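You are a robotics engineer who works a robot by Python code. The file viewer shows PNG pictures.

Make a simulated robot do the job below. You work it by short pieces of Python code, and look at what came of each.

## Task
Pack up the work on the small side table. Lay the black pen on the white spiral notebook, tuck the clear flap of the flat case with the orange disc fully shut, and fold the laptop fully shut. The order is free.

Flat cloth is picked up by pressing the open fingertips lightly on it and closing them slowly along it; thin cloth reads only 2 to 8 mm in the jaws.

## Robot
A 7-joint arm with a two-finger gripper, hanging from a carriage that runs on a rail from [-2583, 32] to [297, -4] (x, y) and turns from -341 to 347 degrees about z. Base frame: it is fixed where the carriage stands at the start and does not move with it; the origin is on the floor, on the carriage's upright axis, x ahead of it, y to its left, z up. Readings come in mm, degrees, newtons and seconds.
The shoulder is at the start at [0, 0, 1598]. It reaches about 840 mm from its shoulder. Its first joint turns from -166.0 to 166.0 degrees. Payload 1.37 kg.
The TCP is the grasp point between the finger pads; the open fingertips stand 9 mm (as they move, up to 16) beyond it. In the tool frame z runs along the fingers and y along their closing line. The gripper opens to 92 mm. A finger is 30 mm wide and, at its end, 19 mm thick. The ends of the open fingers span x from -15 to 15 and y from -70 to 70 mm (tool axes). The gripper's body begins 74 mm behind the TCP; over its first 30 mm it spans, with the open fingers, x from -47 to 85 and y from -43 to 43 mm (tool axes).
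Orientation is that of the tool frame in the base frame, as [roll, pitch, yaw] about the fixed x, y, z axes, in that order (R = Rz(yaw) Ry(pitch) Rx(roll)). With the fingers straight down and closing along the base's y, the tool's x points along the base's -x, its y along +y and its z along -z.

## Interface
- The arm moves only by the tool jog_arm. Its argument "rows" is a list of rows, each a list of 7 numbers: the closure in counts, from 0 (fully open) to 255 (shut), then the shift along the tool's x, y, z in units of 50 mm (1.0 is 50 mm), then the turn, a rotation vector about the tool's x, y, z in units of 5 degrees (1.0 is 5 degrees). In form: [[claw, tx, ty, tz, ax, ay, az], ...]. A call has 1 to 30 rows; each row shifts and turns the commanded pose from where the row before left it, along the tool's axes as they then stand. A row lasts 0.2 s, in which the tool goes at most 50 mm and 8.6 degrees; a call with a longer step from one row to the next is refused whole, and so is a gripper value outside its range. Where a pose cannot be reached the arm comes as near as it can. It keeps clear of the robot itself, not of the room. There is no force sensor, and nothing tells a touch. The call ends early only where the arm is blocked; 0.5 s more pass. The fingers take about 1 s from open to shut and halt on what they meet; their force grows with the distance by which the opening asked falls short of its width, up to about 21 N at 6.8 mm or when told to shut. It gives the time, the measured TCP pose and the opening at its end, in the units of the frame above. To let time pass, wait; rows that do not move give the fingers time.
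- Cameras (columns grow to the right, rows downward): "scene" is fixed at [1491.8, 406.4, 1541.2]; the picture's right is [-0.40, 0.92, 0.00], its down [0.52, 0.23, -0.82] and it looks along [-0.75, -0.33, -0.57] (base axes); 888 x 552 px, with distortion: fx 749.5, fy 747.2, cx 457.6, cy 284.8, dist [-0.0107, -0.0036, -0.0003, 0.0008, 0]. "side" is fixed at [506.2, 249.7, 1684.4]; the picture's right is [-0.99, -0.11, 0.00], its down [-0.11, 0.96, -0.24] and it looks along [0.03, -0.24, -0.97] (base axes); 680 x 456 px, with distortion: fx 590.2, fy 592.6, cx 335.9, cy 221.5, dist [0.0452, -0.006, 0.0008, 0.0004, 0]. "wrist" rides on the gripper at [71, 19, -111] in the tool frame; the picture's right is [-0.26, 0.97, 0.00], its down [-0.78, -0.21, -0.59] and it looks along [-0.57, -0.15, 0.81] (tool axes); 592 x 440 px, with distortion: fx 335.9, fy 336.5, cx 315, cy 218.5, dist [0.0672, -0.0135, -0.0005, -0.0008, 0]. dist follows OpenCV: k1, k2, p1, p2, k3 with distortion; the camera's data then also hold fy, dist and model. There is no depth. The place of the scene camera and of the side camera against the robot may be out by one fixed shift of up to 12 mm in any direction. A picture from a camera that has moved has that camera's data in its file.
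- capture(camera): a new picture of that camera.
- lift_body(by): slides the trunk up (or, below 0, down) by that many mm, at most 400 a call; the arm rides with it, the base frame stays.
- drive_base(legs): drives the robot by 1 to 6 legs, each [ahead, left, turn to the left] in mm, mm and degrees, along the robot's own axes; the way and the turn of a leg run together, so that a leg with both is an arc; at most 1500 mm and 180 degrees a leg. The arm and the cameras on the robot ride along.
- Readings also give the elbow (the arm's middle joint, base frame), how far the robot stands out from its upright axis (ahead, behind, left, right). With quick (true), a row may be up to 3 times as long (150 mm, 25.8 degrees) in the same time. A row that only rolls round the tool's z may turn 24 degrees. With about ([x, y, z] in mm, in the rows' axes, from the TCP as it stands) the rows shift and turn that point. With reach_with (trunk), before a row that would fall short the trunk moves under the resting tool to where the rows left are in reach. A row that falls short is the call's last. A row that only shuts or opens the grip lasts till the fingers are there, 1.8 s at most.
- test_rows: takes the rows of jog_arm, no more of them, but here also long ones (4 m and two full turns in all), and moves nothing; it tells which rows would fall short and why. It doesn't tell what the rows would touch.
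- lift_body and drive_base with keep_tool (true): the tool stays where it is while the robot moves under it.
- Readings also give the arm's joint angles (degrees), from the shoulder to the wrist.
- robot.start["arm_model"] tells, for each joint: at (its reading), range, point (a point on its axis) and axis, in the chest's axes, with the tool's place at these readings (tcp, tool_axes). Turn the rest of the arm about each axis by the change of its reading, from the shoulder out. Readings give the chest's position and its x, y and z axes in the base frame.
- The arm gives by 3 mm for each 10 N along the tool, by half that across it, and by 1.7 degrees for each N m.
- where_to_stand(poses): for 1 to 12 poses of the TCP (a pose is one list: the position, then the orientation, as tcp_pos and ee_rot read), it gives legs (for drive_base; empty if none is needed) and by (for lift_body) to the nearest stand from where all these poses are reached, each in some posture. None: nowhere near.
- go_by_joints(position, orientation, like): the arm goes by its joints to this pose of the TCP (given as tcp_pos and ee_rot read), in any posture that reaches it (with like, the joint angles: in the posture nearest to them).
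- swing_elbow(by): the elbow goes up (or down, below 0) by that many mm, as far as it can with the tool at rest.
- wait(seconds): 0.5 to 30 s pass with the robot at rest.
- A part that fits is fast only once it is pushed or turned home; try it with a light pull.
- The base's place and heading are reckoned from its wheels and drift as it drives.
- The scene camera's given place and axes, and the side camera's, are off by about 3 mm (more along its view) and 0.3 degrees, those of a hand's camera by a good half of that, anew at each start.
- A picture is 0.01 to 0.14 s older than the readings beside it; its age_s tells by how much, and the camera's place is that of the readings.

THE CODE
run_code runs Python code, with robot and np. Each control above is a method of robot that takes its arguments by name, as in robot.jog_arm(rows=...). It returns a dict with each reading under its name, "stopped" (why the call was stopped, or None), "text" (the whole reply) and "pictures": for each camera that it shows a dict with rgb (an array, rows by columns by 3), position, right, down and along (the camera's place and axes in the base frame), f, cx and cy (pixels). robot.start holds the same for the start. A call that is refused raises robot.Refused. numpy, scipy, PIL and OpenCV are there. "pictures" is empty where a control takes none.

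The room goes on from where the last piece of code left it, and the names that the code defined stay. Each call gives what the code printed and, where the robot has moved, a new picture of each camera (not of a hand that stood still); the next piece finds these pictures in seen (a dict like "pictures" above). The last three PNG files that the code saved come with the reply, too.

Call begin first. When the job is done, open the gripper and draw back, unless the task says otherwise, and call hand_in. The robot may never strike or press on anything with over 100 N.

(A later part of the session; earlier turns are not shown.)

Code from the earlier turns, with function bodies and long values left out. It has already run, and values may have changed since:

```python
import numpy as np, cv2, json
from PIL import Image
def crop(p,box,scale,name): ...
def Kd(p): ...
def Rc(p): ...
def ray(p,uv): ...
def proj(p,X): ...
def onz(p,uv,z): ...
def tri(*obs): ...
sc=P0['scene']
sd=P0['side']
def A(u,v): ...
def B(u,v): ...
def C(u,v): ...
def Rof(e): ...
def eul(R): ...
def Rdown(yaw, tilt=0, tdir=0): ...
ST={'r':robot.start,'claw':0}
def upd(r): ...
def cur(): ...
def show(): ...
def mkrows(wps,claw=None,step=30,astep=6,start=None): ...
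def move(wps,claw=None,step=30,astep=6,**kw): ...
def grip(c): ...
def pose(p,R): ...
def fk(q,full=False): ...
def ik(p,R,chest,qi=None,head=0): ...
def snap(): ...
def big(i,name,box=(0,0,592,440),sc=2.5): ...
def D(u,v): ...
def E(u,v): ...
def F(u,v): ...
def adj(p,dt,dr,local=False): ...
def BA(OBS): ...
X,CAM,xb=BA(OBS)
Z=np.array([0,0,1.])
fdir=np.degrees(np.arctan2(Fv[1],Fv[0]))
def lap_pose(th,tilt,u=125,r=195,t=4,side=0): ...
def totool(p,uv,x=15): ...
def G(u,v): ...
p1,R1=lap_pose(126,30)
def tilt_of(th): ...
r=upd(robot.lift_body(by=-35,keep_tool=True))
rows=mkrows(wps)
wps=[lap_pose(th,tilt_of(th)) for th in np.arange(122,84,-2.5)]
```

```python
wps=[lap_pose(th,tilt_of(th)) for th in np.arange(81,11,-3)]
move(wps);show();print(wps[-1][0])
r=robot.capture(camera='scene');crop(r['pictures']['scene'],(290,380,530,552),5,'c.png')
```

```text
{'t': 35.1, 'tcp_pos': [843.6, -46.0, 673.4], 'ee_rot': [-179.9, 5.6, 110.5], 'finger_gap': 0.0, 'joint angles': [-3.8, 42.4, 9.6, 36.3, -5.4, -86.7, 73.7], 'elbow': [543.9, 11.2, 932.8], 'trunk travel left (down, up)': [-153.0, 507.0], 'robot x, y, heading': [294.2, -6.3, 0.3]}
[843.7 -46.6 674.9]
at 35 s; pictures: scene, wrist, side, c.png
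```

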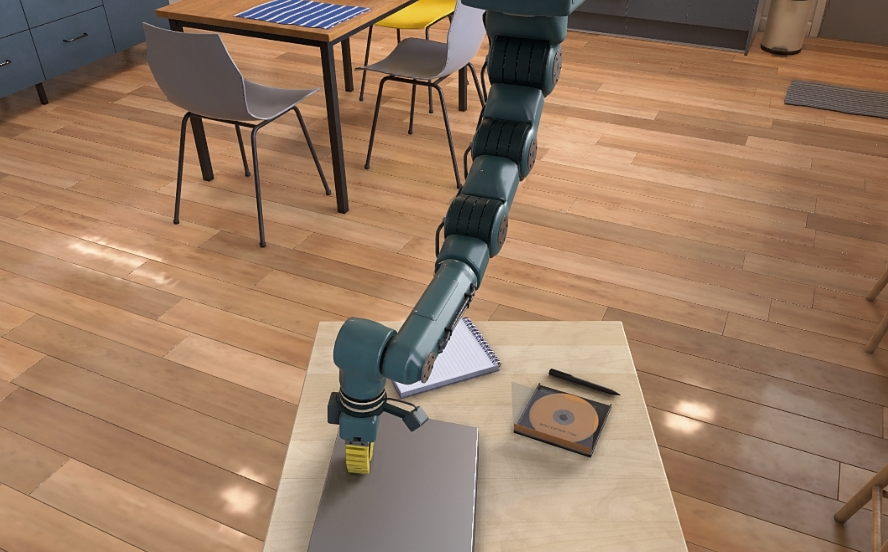

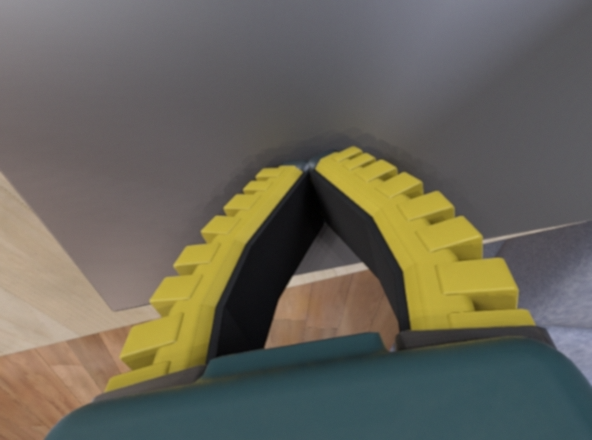

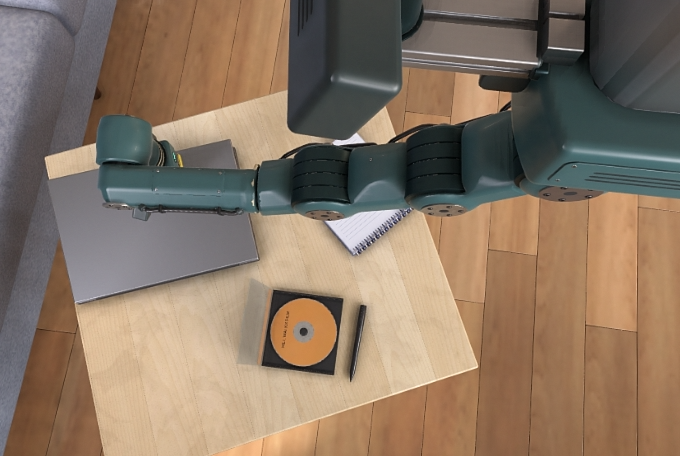

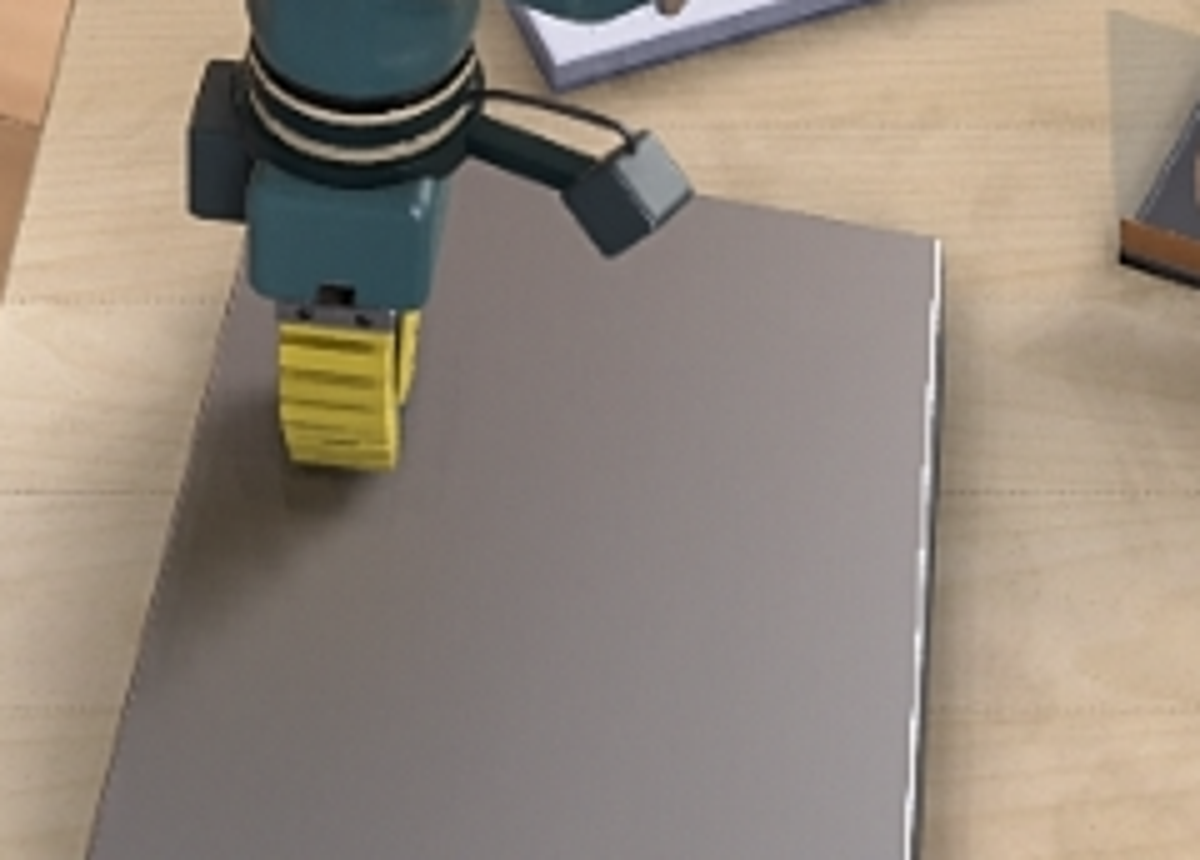

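```python
wps=[lap_pose(th,2) for th in [9,6,3]]
move(wps);show();print(wps[-1][0])
def edge_scene(rgb,rows=(500,540)):
    g=rgb.astype(float);out=[]
    for v in range(rows[0],rows[1]):
        l=g[v,295:335].sum(1);d=np.abs(np.diff(l));k=d.argmax();w=d[max(k-2,0):k+3];out.append(295+(np.arange(max(k-2,0),max(k-2,0)+len(w))*w).sum()/w.sum())
    return np.mean(out)
def down(d,n=1):
    t,R=cur();v=R.T@np.array([0,0,-d/n])/50
    return upd(robot.jog_arm(rows=[[ST['claw'],*map(float,v),0,0,0]]*n))
print(edge_scene(robot.capture(camera='scene')['pictures']['scene']['rgb']))
for k in range(4):
    down(2.5);print(k,ST['r']['tcp_pos'],ST['r']['ee_rot'],ST['r']['finger_gap'],edge_scene(robot.capture(camera='scene')['pictures']['scene']['rgb']))
r=robot.capture(camera='scene');crop(r['pictures']['scene'],(290,380,530,552),5,'c.png')
```

```text
{'t': 36.2, 'tcp_pos': [845.5, -53.1, 645.4], 'ee_rot': [-179.8, 2.1, 110.6], 'finger_gap': 0.0, 'joint angles': [-1.8, 51.4, 1.6, 26.6, -2.0, -79.1, 71.9], 'elbow': [562.1, 7.2, 954.8], 'trunk travel left (down, up)': [-153.0, 507.0], 'robot x, y, heading': [294.2, -6.3, 0.3]}
[845.6 -51.8 645.7]
313.5718676741057
0 [845.4, -52.1, 644.4] [-179.8, 2.1, 110.6] 0.0 313.65414549392233
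1 [843.7, -52.2, 640.9] [-179.8, 2.1, 110.6] 0.0 314.5385185964462
2 [845.5, -52.4, 638.0] [-179.9, 2.1, 110.6] 0.0 315.2887882705504
3 [845.0, -52.1, 636.2] [-179.9, 2.1, 110.6] 0.0 317.9035772388298
at 38 s; pictures: scene, wrist, side, c.png
```

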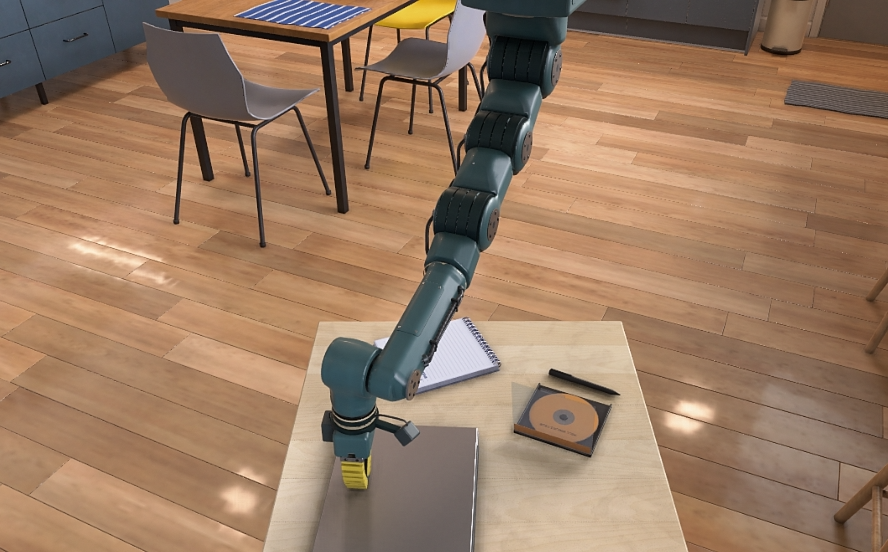

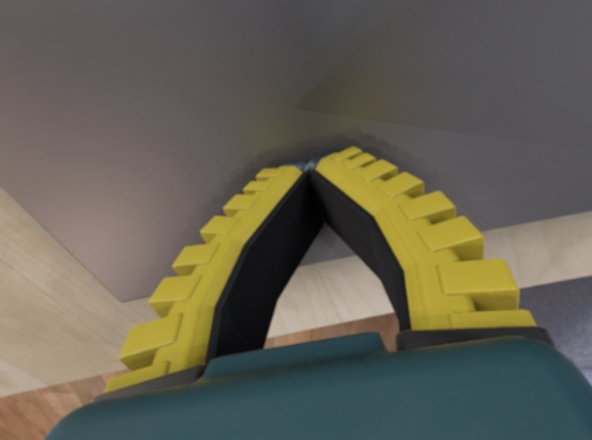

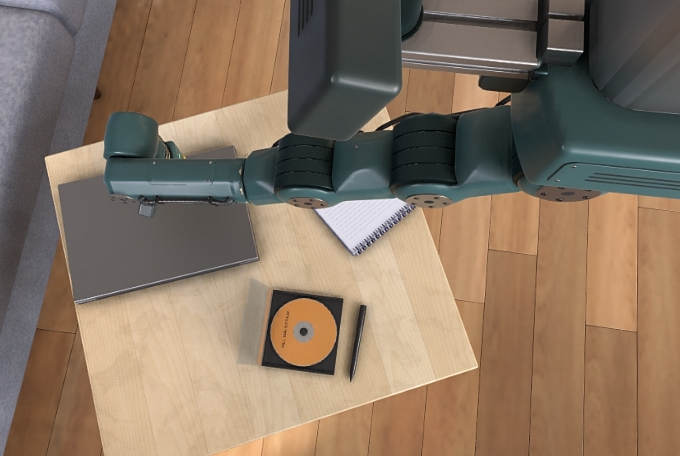

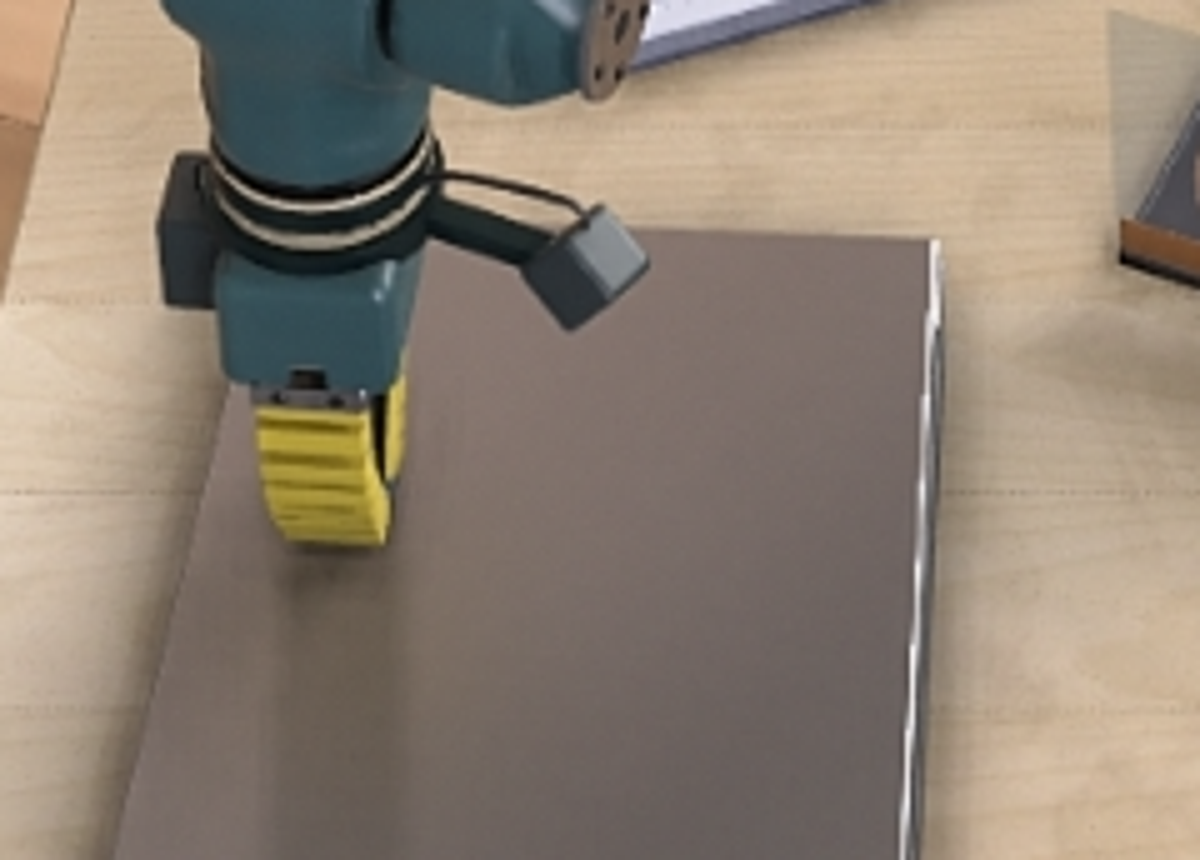

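```python
print('base edge at start',edge_scene(sc['rgb']))
def side_edge(rgb):
    g=rgb.astype(float);out=[]
    for v in range(195,240):
        c=int(round(60+(v-185)*0.13));l=g[v,c-5:c+7,0];d=np.clip(-np.diff(l),0,None);k=d.argmax();a=max(k-2,0);w=d[a:k+3];out.append(c-5+(np.arange(a,a+len(w))*w).sum()/w.sum())
    return np.mean(out)
def wedge(rgb):
    g=rgb.astype(float);out=[]
    for v in range(215,280):
        c=int(round(30+(v-215)*1.08));l=g[v,max(c-15,0):c+15,1];d=np.clip(-np.diff(l),0,None);k=d.argmax();a=max(k-3,0);w=d[a:k+4];out.append(max(c-15,0)+(np.arange(a,a+len(w))*w).sum()/w.sum())
    return np.mean(out)
print('side base',side_edge(sd['rgb']))
def rep():
    print(ST['r']['tcp_pos'],ST['r']['ee_rot'],ST['r']['finger_gap'],ST['r']['joint angles'][1:4],round(edge_scene(robot.capture(camera='scene')['pictures']['scene']['rgb']),2),round(side_edge(robot.capture(camera='side')['pictures']['side']['rgb']),2),round(wedge(robot.capture(camera='wrist')['pictures']['wrist']['rgb']),2))
rep()
for k in range(3):
    down(1.5);rep()
```

```text
base edge at start 320.18559708852246
side base 63.26558694844732
[845.0, -52.1, 636.2] [-179.9, 2.1, 110.6] 0.0 [53.1, -0.6, 24.8] 317.32 61.18 62.13
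[845.1, -52.0, 635.9] [-179.8, 2.0, 110.7] 0.0 [54.0, -1.2, 24.0] 317.66 61.19 61.79
[844.8, -53.1, 634.5] [-179.7, 2.0, 110.7] 0.0 [54.8, -1.9, 23.3] 318.28 61.2 60.26
[845.1, -53.0, 634.0] [-179.7, 2.0, 110.7] 0.0 [56.1, -3.0, 22.3] 318.31 61.19 58.37
at 39 s; pictures: scene, wrist, side
```

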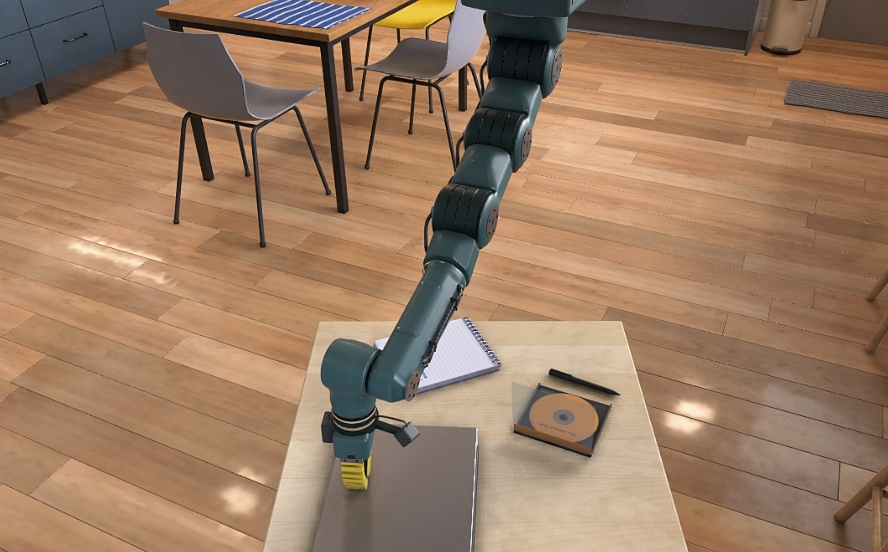

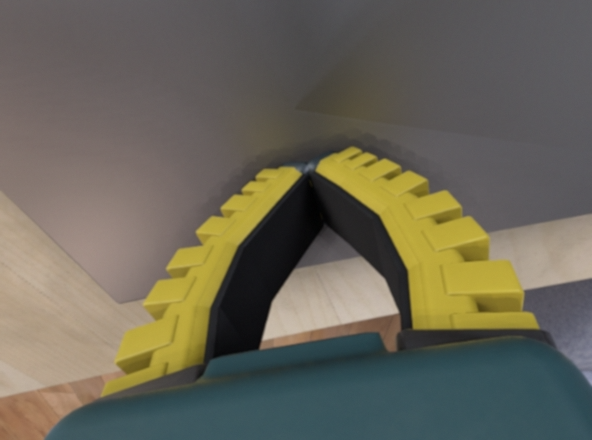

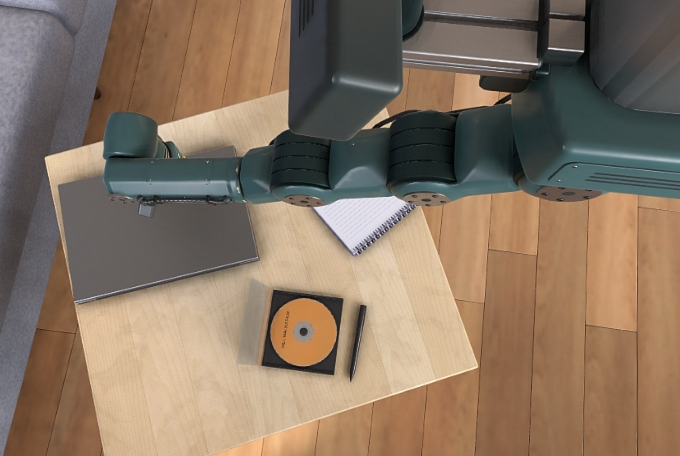

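```python
down(-12,2);rep()
t,R=cur();move([((800,20,770),Rdown(fdir))]);rep()
r=robot.capture(camera='scene');crop(r['pictures']['scene'],(490,350,640,480),7,'c.png');SC1=r['pictures']['scene']
```

```text
[843.5, -52.5, 641.8] [-179.8, 2.1, 110.7] 0.0 [50.4, 2.3, 27.1] 318.11 61.19 61.62
code18:10: RuntimeWarning: invalid value encountered in scalar divide
  c=int(round(30+(v-215)*1.08));l=g[v,max(c-15,0):c+15,1];d=np.clip(-np.diff(l),0,None);k=d.argmax();a=max(k-3,0);w=d[a:k+4];out.append(max(c-15,0)+(np.arange(a,a+len(w))*w).sum()/w.sum())
[801.0, 19.2, 769.8] [-180.0, 0.0, 110.6] 0.0 [27.3, 28.9, 55.4] 319.35 61.19 nan
at 42 s; pictures: scene, wrist, side, c.png
```

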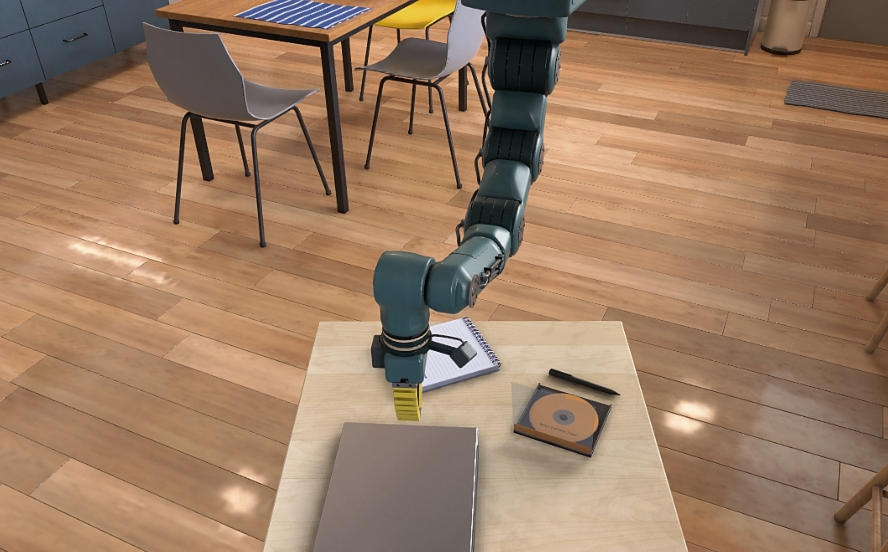

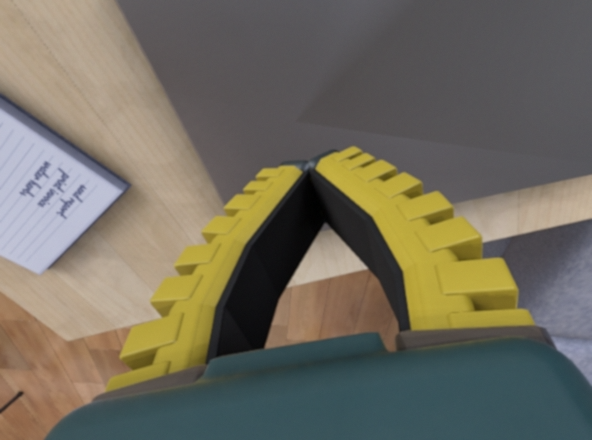

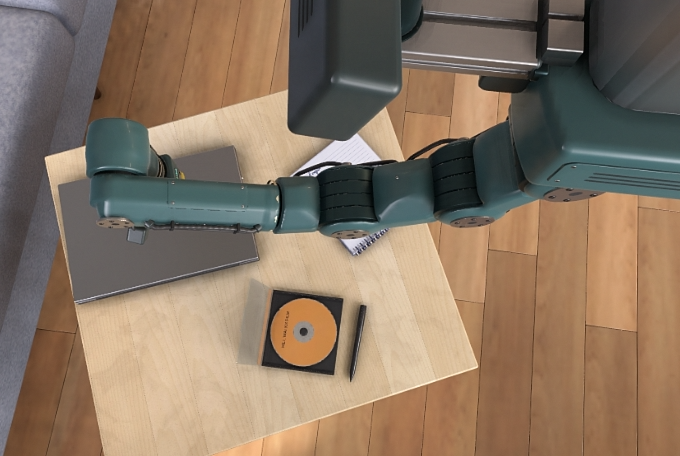

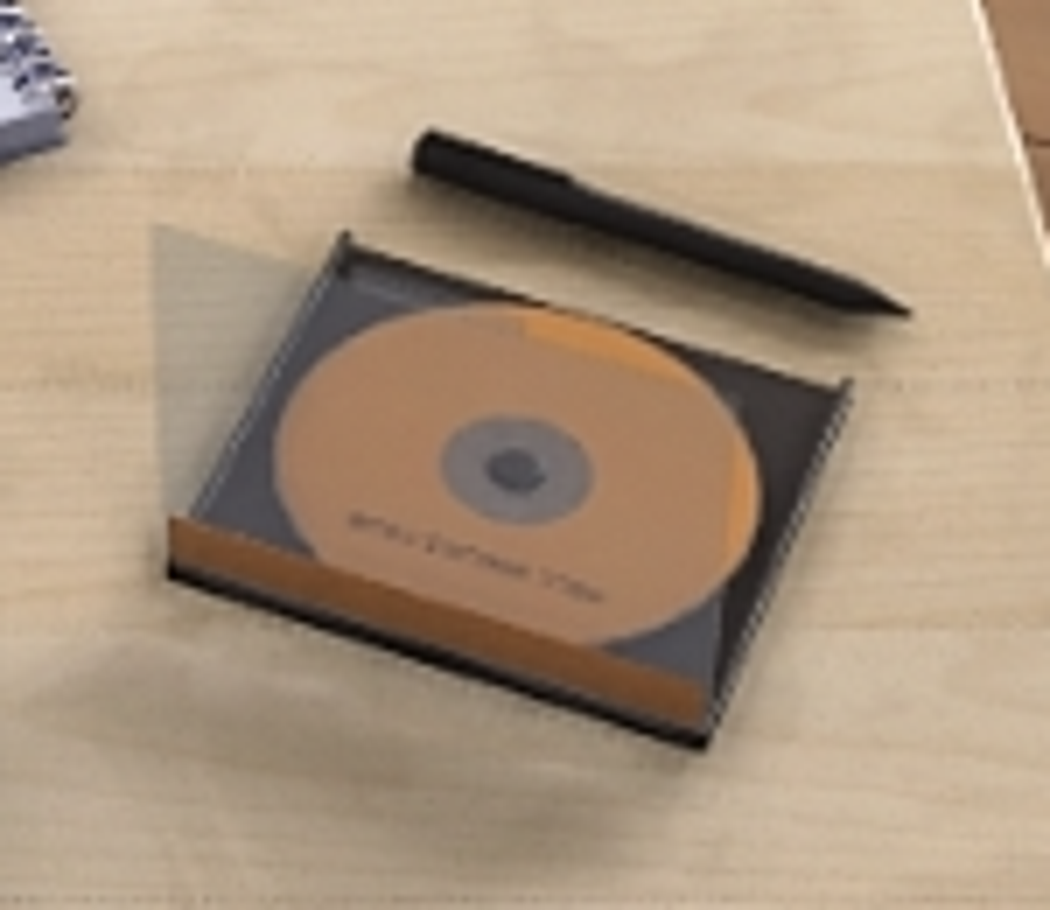

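```python
def Hh(u,v): return (490+u/7-.5,350+v/7-.5)
print('flap1',tri((CAM['sc'],Hh(152,222)),(CAM['sd'],A(262,188)),(CAM[1],E(528,665))))
print('flap2',tri((CAM['sc'],Hh(740,393)),(CAM['sd'],A(185,617)),(CAM[2],D(1005,812))))
print('bottom corners',onz(CAM['sc'],Hh(167,578),600),onz(CAM['sc'],Hh(706,752),600))
HC=np.array([631.,193.,610.]);FC=np.array([-1,0.006,0]);FC/=np.linalg.norm(FC)
def cd_pose(th,tilt,r=108,t=1,flip=False):
    # tool x along -X (camera on the robot's side); fingers lean towards -X
    R=Rdown(-0.3,tilt,179.7)
    a=np.radians(th);c=HC+r*(np.cos(a)*FC+np.sin(a)*Z)+t*(-np.sin(a)*FC+np.cos(a)*Z)
    return c-R@np.array([15,0,13.]),R
for zc in [1118,1160,1200,1240]:
  q=None
  for th,tilt in [(120,12),(100,12),(80,10),(50,5),(20,0),(0,0)]:
    p,R=cd_pose(th,tilt);q,e=ik(p,R,(294,-5,zc),q);print(zc,th,p,q,round(e,1),fk(q,True)[2][3]+[294,-5,zc])
```

```text
flap1 (array([652.9, 125.1, 736.8]), [0.4, 1.4, 1.2])
flap2 (array([654.9, 259.8, 737.4]), [0.8, 0.0, 0.8])
bottom corners [629.3 125.4 600. ] [631.4 260.2 600. ]
1118 120 [703.2 192.6 712.6] [ -30.4   22.9   25.5   56.4    6.7 -115.    32.9] 0.0 [467.   96.3 897.1]
1118 100 [668.1 192.8 725.8] [ -32.6    6.6   51.1   47.4    7.2 -115.    35.3] 0.0 [435.9  85.7 909.4]
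1118 80 [630.3 193.  726.7] [ -36.    -6.7   61.1   52.6    6.5 -115.    38.6] 0.0 [398.4  70.7 901. ]
1118 50 [578.4 193.3 705. ] [ -42.7  -23.    63.9   66.     3.6 -110.5   44.1] 0.0 [343.9  41.  879.6]
1118 20 [544.9 193.5 660.9] [ -49.2  -32.4   60.8   72.     0.  -100.4   49.5] 0.0 [308.   11.2 865.9]
1118 0 [538.  193.6 624. ] [-50.2 -31.9  57.   69.3   0.  -94.5  50.5] 0.0 [304.    7.  859.3]
1160 120 [703.2 192.6 712.6] [ -30.4   24.3   20.4   53.3    6.4 -108.2   32.1] 0.0 [465.4  95.4 931.8]
1160 100 [668.1 192.8 725.8] [ -32.6   14.8   25.9   63.5    7.1 -114.1   35.2] 0.0 [435.5  85.4 913.9]
1160 80 [630.3 193.  726.7] [ -36.     2.6   34.5   70.     6.5 -115.    38.6] 0.0 [398.4  70.7 901. ]
1160 50 [578.4 193.3 705. ] [ -42.7  -10.9   35.7   82.     3.6 -110.4   44.1] 0.0 [343.8  40.9 880.1]
1160 20 [544.9 193.5 660.9] [-49.2 -18.7  32.4  86.    0.  -99.7  49.5] 0.0 [307.8  11.  869.2]
1160 0 [538.  193.6 624. ] [-50.2 -18.   28.9  82.3   0.  -93.3  50.5] 0.0 [304.2   7.3 865.3]
1200 120 [703.2 192.6 712.6] [ -30.4   26.9   15.2   48.5    6.2 -101.    31.3] 0.0 [467.6  96.7 968.9]
1200 100 [668.1 192.8 725.8] [ -32.6   16.3   21.2   59.9    6.8 -107.4   34.3] 0.0 [434.2  84.6 948. ]
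1200 80 [630.3 193.  726.7] [ -36.     5.8   25.    70.6    6.3 -109.5   37.9] 0.0 [396.   69.  929.1]
1200 50 [578.4 193.3 705. ] [ -42.7   -7.1   26.1   82.1    3.5 -104.7   43.8] 0.0 [341.4  38.7 909.3]
1200 20 [544.9 193.5 660.9] [-49.2 -13.9  22.8  84.8   0.  -93.7  49.5] 0.0 [307.9  11.1 900.1]
1200 0 [538.  193.6 624. ] [-50.2 -12.5  19.3  80.2   0.  -87.   50.5] 0.0 [306.6  10.2 897.2]
1240 120 [703.2 192.6 712.6] [-30.4  31.9   8.6  41.7   6.1 -92.5  30.4] 0.0 [ 475.2  101.2 1011.6]
1240 100 [668.1 192.8 725.8] [ -32.6   19.3   15.6   55.3    6.6 -100.2   33.5] 0.0 [436.7  86.2 985. ]
1240 80 [630.3 193.  726.7] [ -36.     8.2   19.7   66.7    6.  -102.6   37.2] 0.0 [396.1  69.  964.3]
1240 50 [578.4 193.3 705. ] [-42.7  -4.7  20.9  77.9   3.4 -97.8  43.3] 0.0 [341.4  38.7 944.7]
1240 20 [544.9 193.5 660.9] [-49.2 -10.5  17.6  79.5   0.  -86.6  49.5] 0.0 [310.7  14.3 936.3]
1240 0 [538.  193.6 624. ] [-50.2  -8.1  13.9  73.8   0.  -79.6  50.5] 0.0 [312.3  17.  934.1]
at 42 s; pictures: none, as the robot has not moved
```

```python
r=upd(robot.lift_body(by=80));show()
p1,R1=cd_pose(122,12)
wps=[((730,193,810),R1),(p1,R1)]
rows=mkrows(wps);print(len(rows),robot.test_rows(rows=rows)['text'])
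move(wps);show();print(p1)
r=robot.capture(camera='scene');crop(r['pictures']['scene'],(470,330,640,500),5,'a.png');i=snap();big(i,'b.png',sc=1.5)
def ctilt(th): return float(np.interp(th,[0,20,50,80,100],[0,0,5,10,12]))
wps=[cd_pose(th,ctilt(th),r=110) for th in np.arange(116,74,-3)]
move(wps);show();print(wps[-1][0])
r=robot.capture(camera='scene');crop(r['pictures']['scene'],(470,330,640,500),5,'c.png')
```

```text
{'t': 43.4, 'tcp_pos': [801.2, 21.2, 851.1], 'ee_rot': [-179.9, -0.1, 110.6], 'finger_gap': 0.0, 'joint angles': [-9.3, 26.7, 30.8, 53.6, 0.0, -111.3, 79.0], 'elbow': [510.9, 32.6, 1004.4], 'trunk travel left (down, up)': [-233.0, 427.0], 'robot x, y, heading': [294.1, -6.3, 0.3]}
16 every row is in reach
{'t': 47.0, 'tcp_pos': [706.0, 191.7, 710.8], 'ee_rot': [-179.9, -11.9, 179.7], 'finger_gap': 0.0, 'joint angles': [-29.6, 25.8, 20.1, 44.2, 6.0, -100.4, 30.8], 'elbow': [469.5, 94.6, 971.9], 'trunk travel left (down, up)': [-233.0, 427.0], 'robot x, y, heading': [294.1, -6.3, 0.3]}
[706.5 192.6 710.7]
{'t': 50.2, 'tcp_pos': [624.5, 193.8, 726.7], 'ee_rot': [179.7, -9.3, 179.8], 'finger_gap': 0.0, 'joint angles': [-35.9, 0.8, 33.4, 67.7, 6.2, -109.1, 38.2], 'elbow': [390.3, 68.1, 927.9], 'trunk travel left (down, up)': [-233.0, 427.0], 'robot x, y, heading': [294.2, -6.3, 0.3]}
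[624.2 193.1 727.8]
at 50 s; pictures: scene, wrist, side, a.png, b.png, c.png
```

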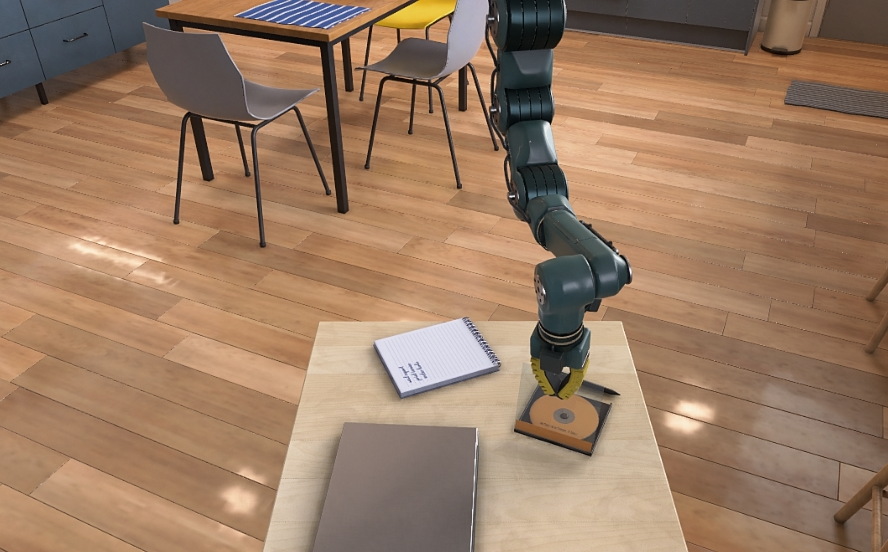

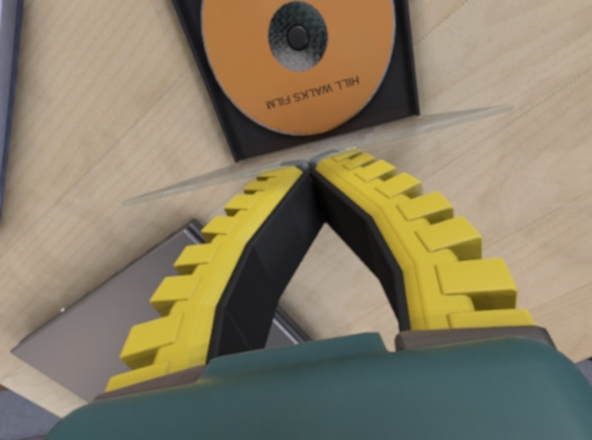

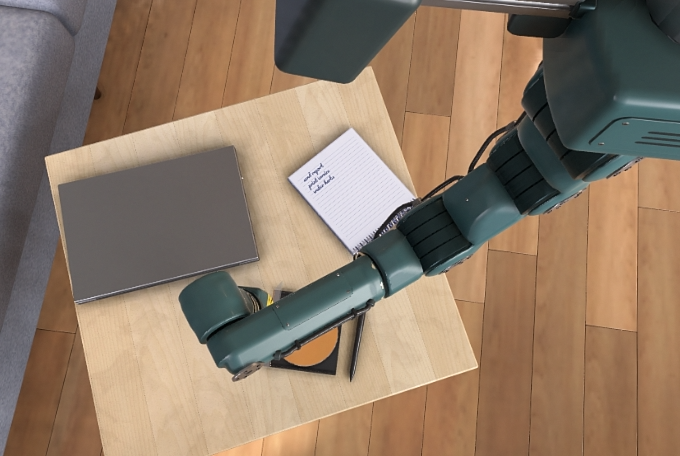

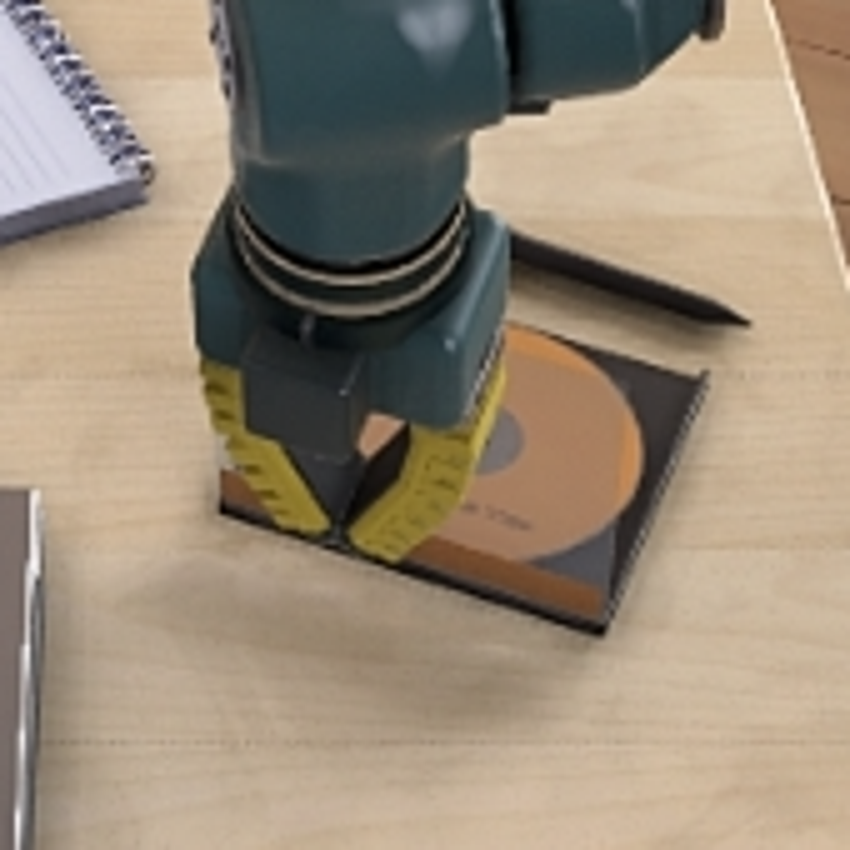

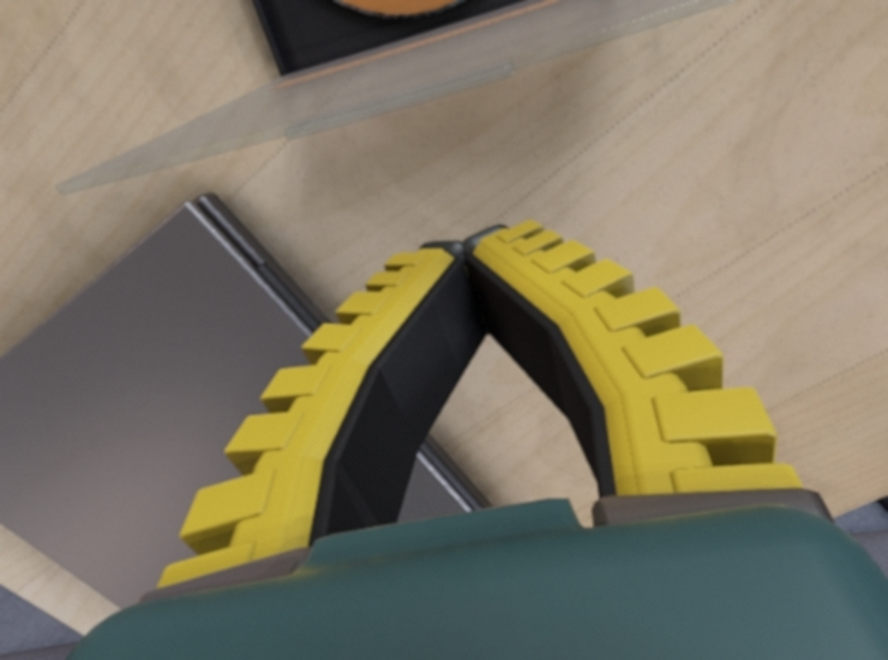

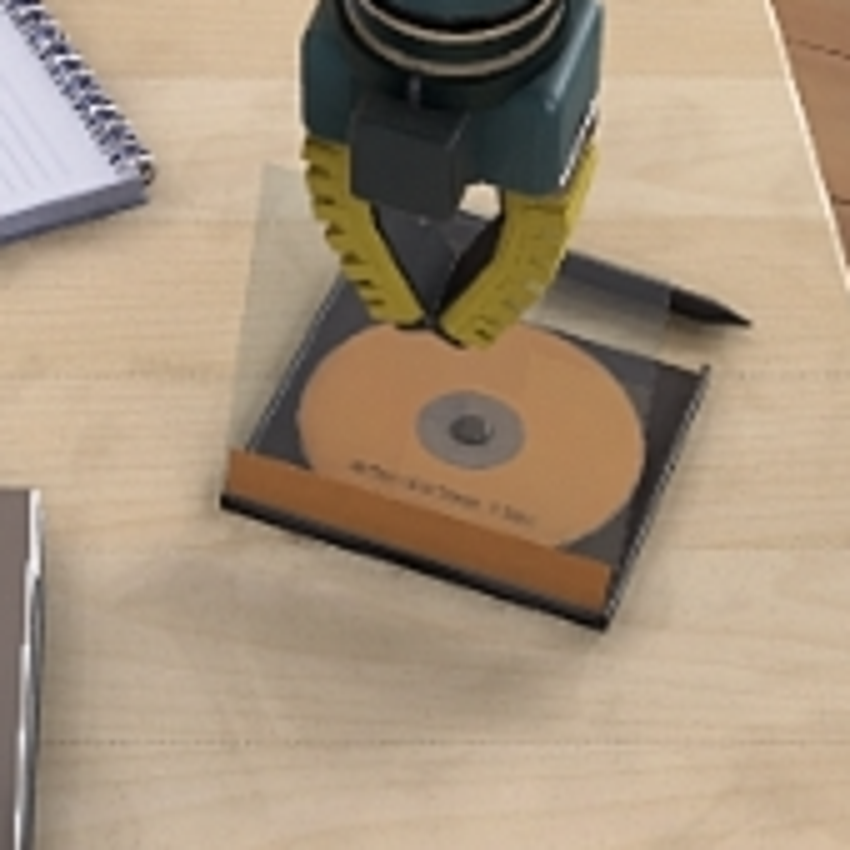

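```python
HC=np.array([629.5,193.,610.])
wps=[cd_pose(th,ctilt(th),r=110) for th in np.arange(74,34,-3)]
move(wps);show();print(wps[-1][0])
r=robot.capture(camera='scene');crop(r['pictures']['scene'],(470,330,640,500),5,'c.png')
```

```text
{'t': 53.5, 'tcp_pos': [555.4, 193.9, 686.4], 'ee_rot': [-179.9, -2.9, 179.6], 'finger_gap': 0.0, 'joint angles': [-45.9, -15.9, 33.7, 80.0, 1.9, -99.9, 46.8], 'elbow': [318.5, 22.0, 907.8], 'trunk travel left (down, up)': [-233.0, 427.0], 'robot x, y, heading': [294.1, -6.3, 0.3]}
[555.5 193.5 686.2]
at 53 s; pictures: scene, wrist, side, c.png
```

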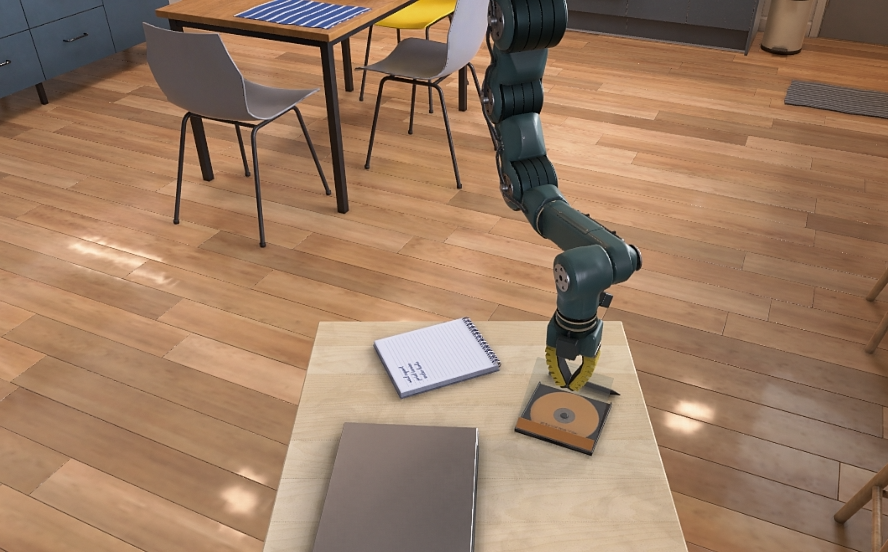

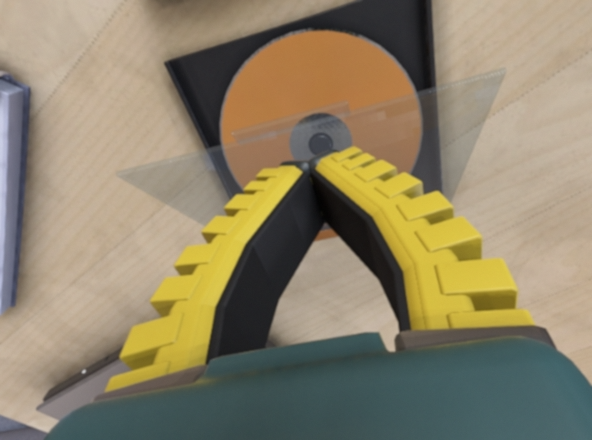

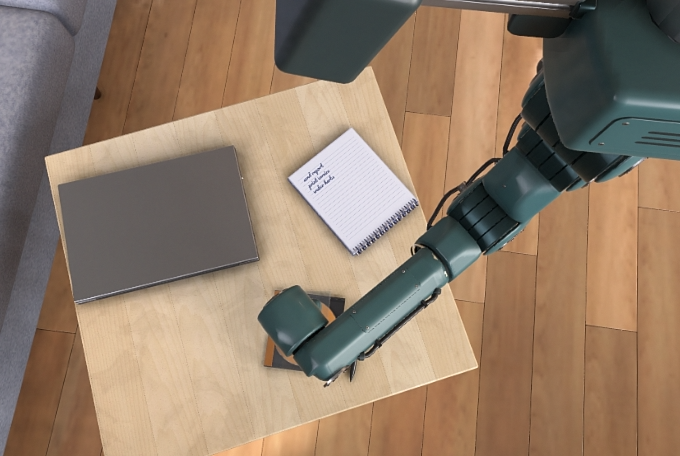

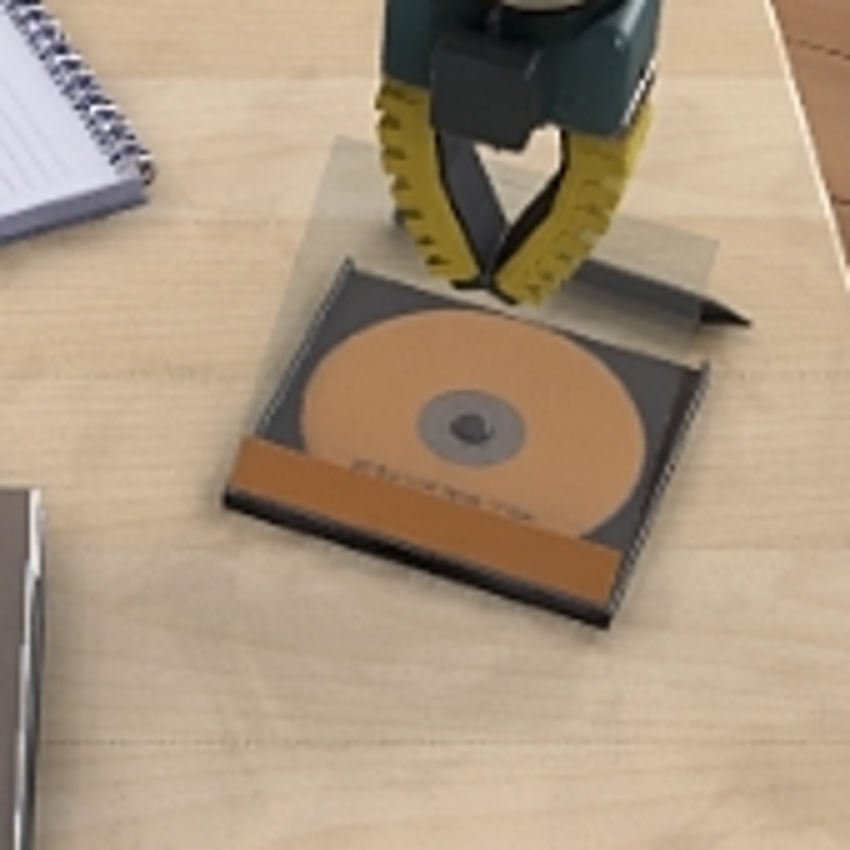

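```python
HC=np.array([628.5,193.,610.])
wps=[cd_pose(th,ctilt(th),r=109) for th in np.arange(32,7,-3)]
move(wps);show();print(wps[-1][0])
r=robot.capture(camera='scene');crop(r['pictures']['scene'],(490,350,640,480),7,'c.png');i=snap();big(i,'b.png',(80,20,540,300),3)
```

```text
{'t': 55.5, 'tcp_pos': [536.5, 192.6, 639.2], 'ee_rot': [180.0, 0.1, 179.6], 'finger_gap': 0.0, 'joint angles': [-50.0, -18.2, 29.4, 78.3, -0.1, -89.4, 50.7], 'elbow': [304.4, 7.5, 901.2], 'trunk travel left (down, up)': [-233.0, 427.0], 'robot x, y, heading': [294.2, -6.3, 0.3]}
[535.7 193.6 639.2]
at 56 s; pictures: scene, wrist, side, c.png, b.png
```

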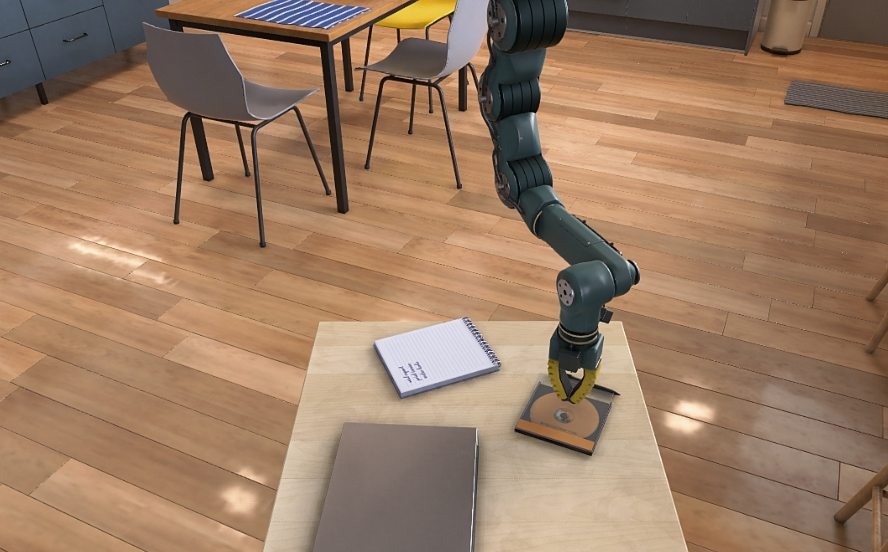

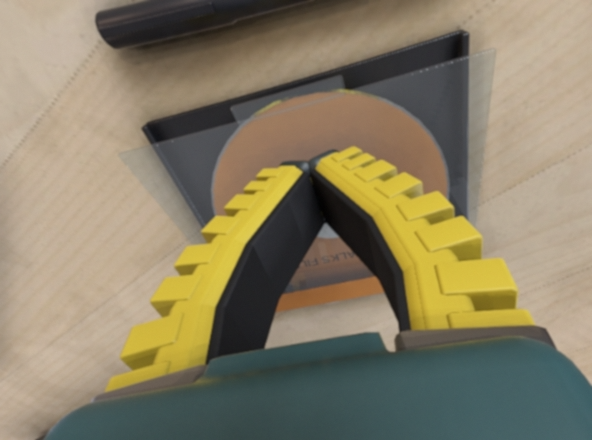

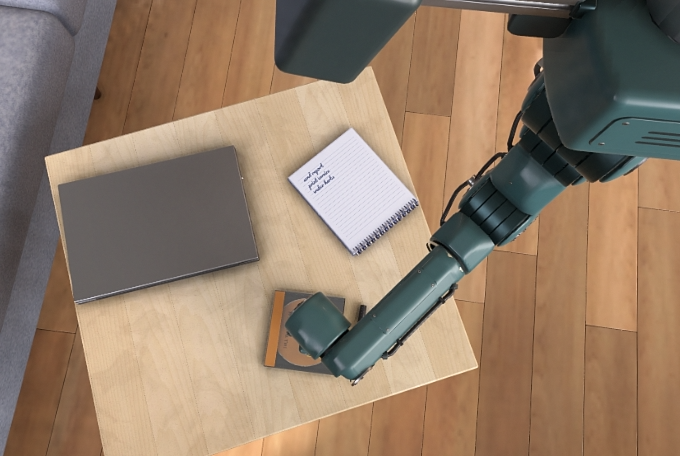

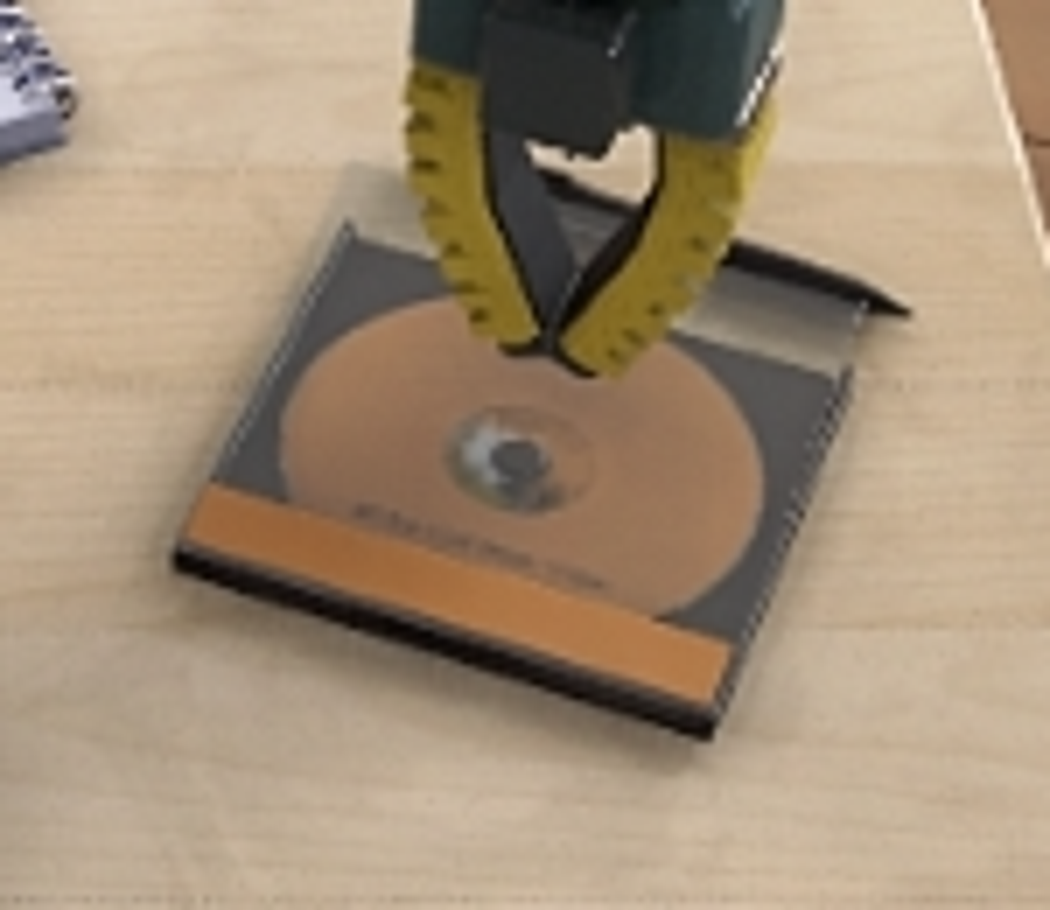

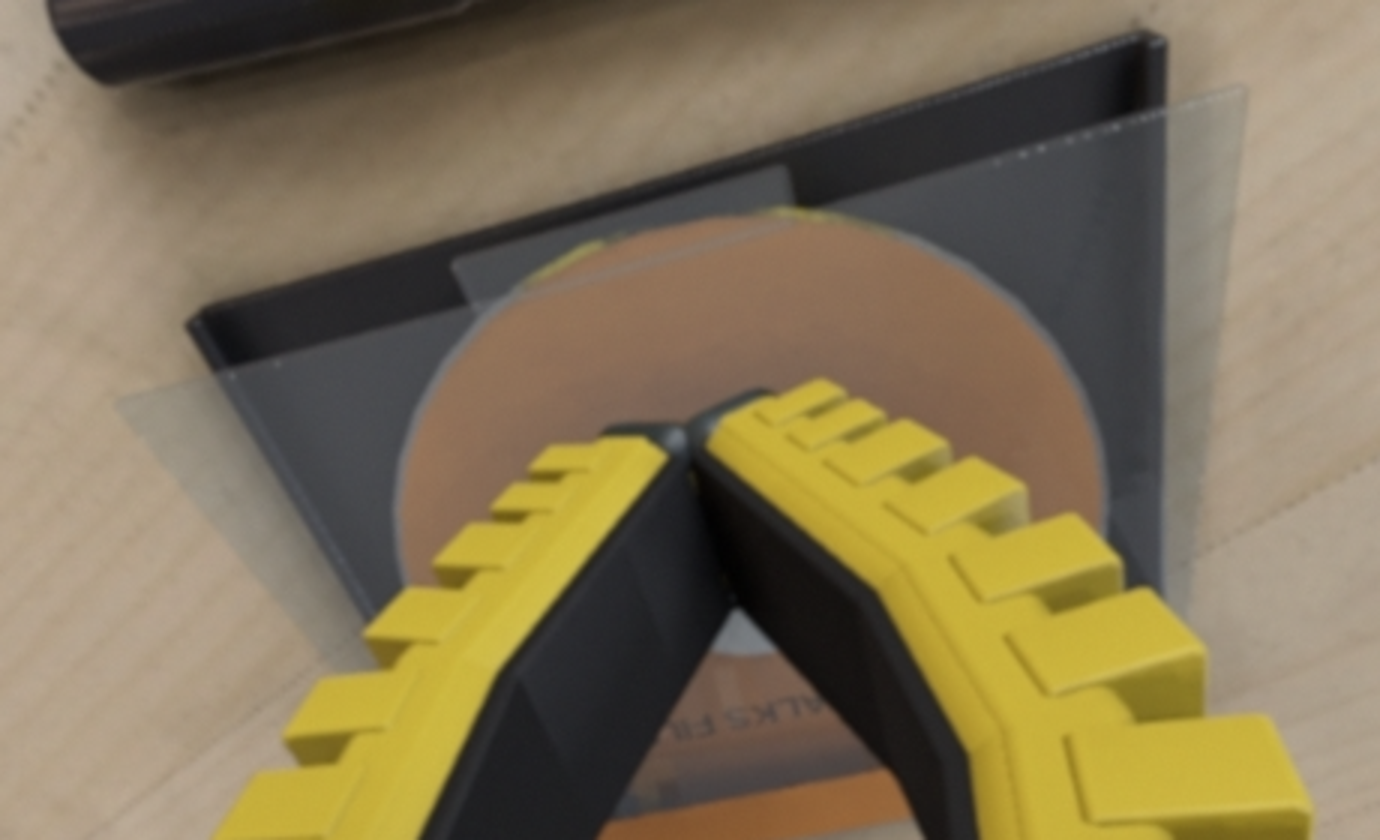

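```python
ims=[]
def strip():
    p=robot.capture(camera='wrist')['pictures']['wrist'];ims.append(p['rgb'][10:230,80:540].copy());print(ST['r']['tcp_pos'],ST['r']['ee_rot'],ST['r']['finger_gap'])
def sheet(name,cols=2,sc=1.6):
    L=ims+[np.zeros_like(ims[0])]*((-len(ims))%cols)
    a=np.vstack([np.hstack(L[k:k+cols]) for k in range(0,len(L),cols)])
    Image.fromarray(a).resize((int(a.shape[1]*sc),int(a.shape[0]*sc)),Image.BICUBIC).save(name)
t,R=cur();move([(t+[-1,0,-8],None)],step=4);strip()
for k in range(3):
    down(2.5);strip()
sheet('a.png')
r=robot.capture(camera='scene');crop(r['pictures']['scene'],(490,350,640,480),7,'c.png')
```

```text
[534.8, 194.9, 631.5] [179.9, 0.1, 179.6] 0.0
[535.7, 194.7, 632.0] [179.9, 0.1, 179.6] 0.0
[536.0, 192.4, 627.4] [180.0, 0.1, 179.6] 0.0
[535.8, 193.3, 624.6] [180.0, 0.1, 179.6] 0.0
at 58 s; pictures: scene, wrist, side, a.png, c.png
```

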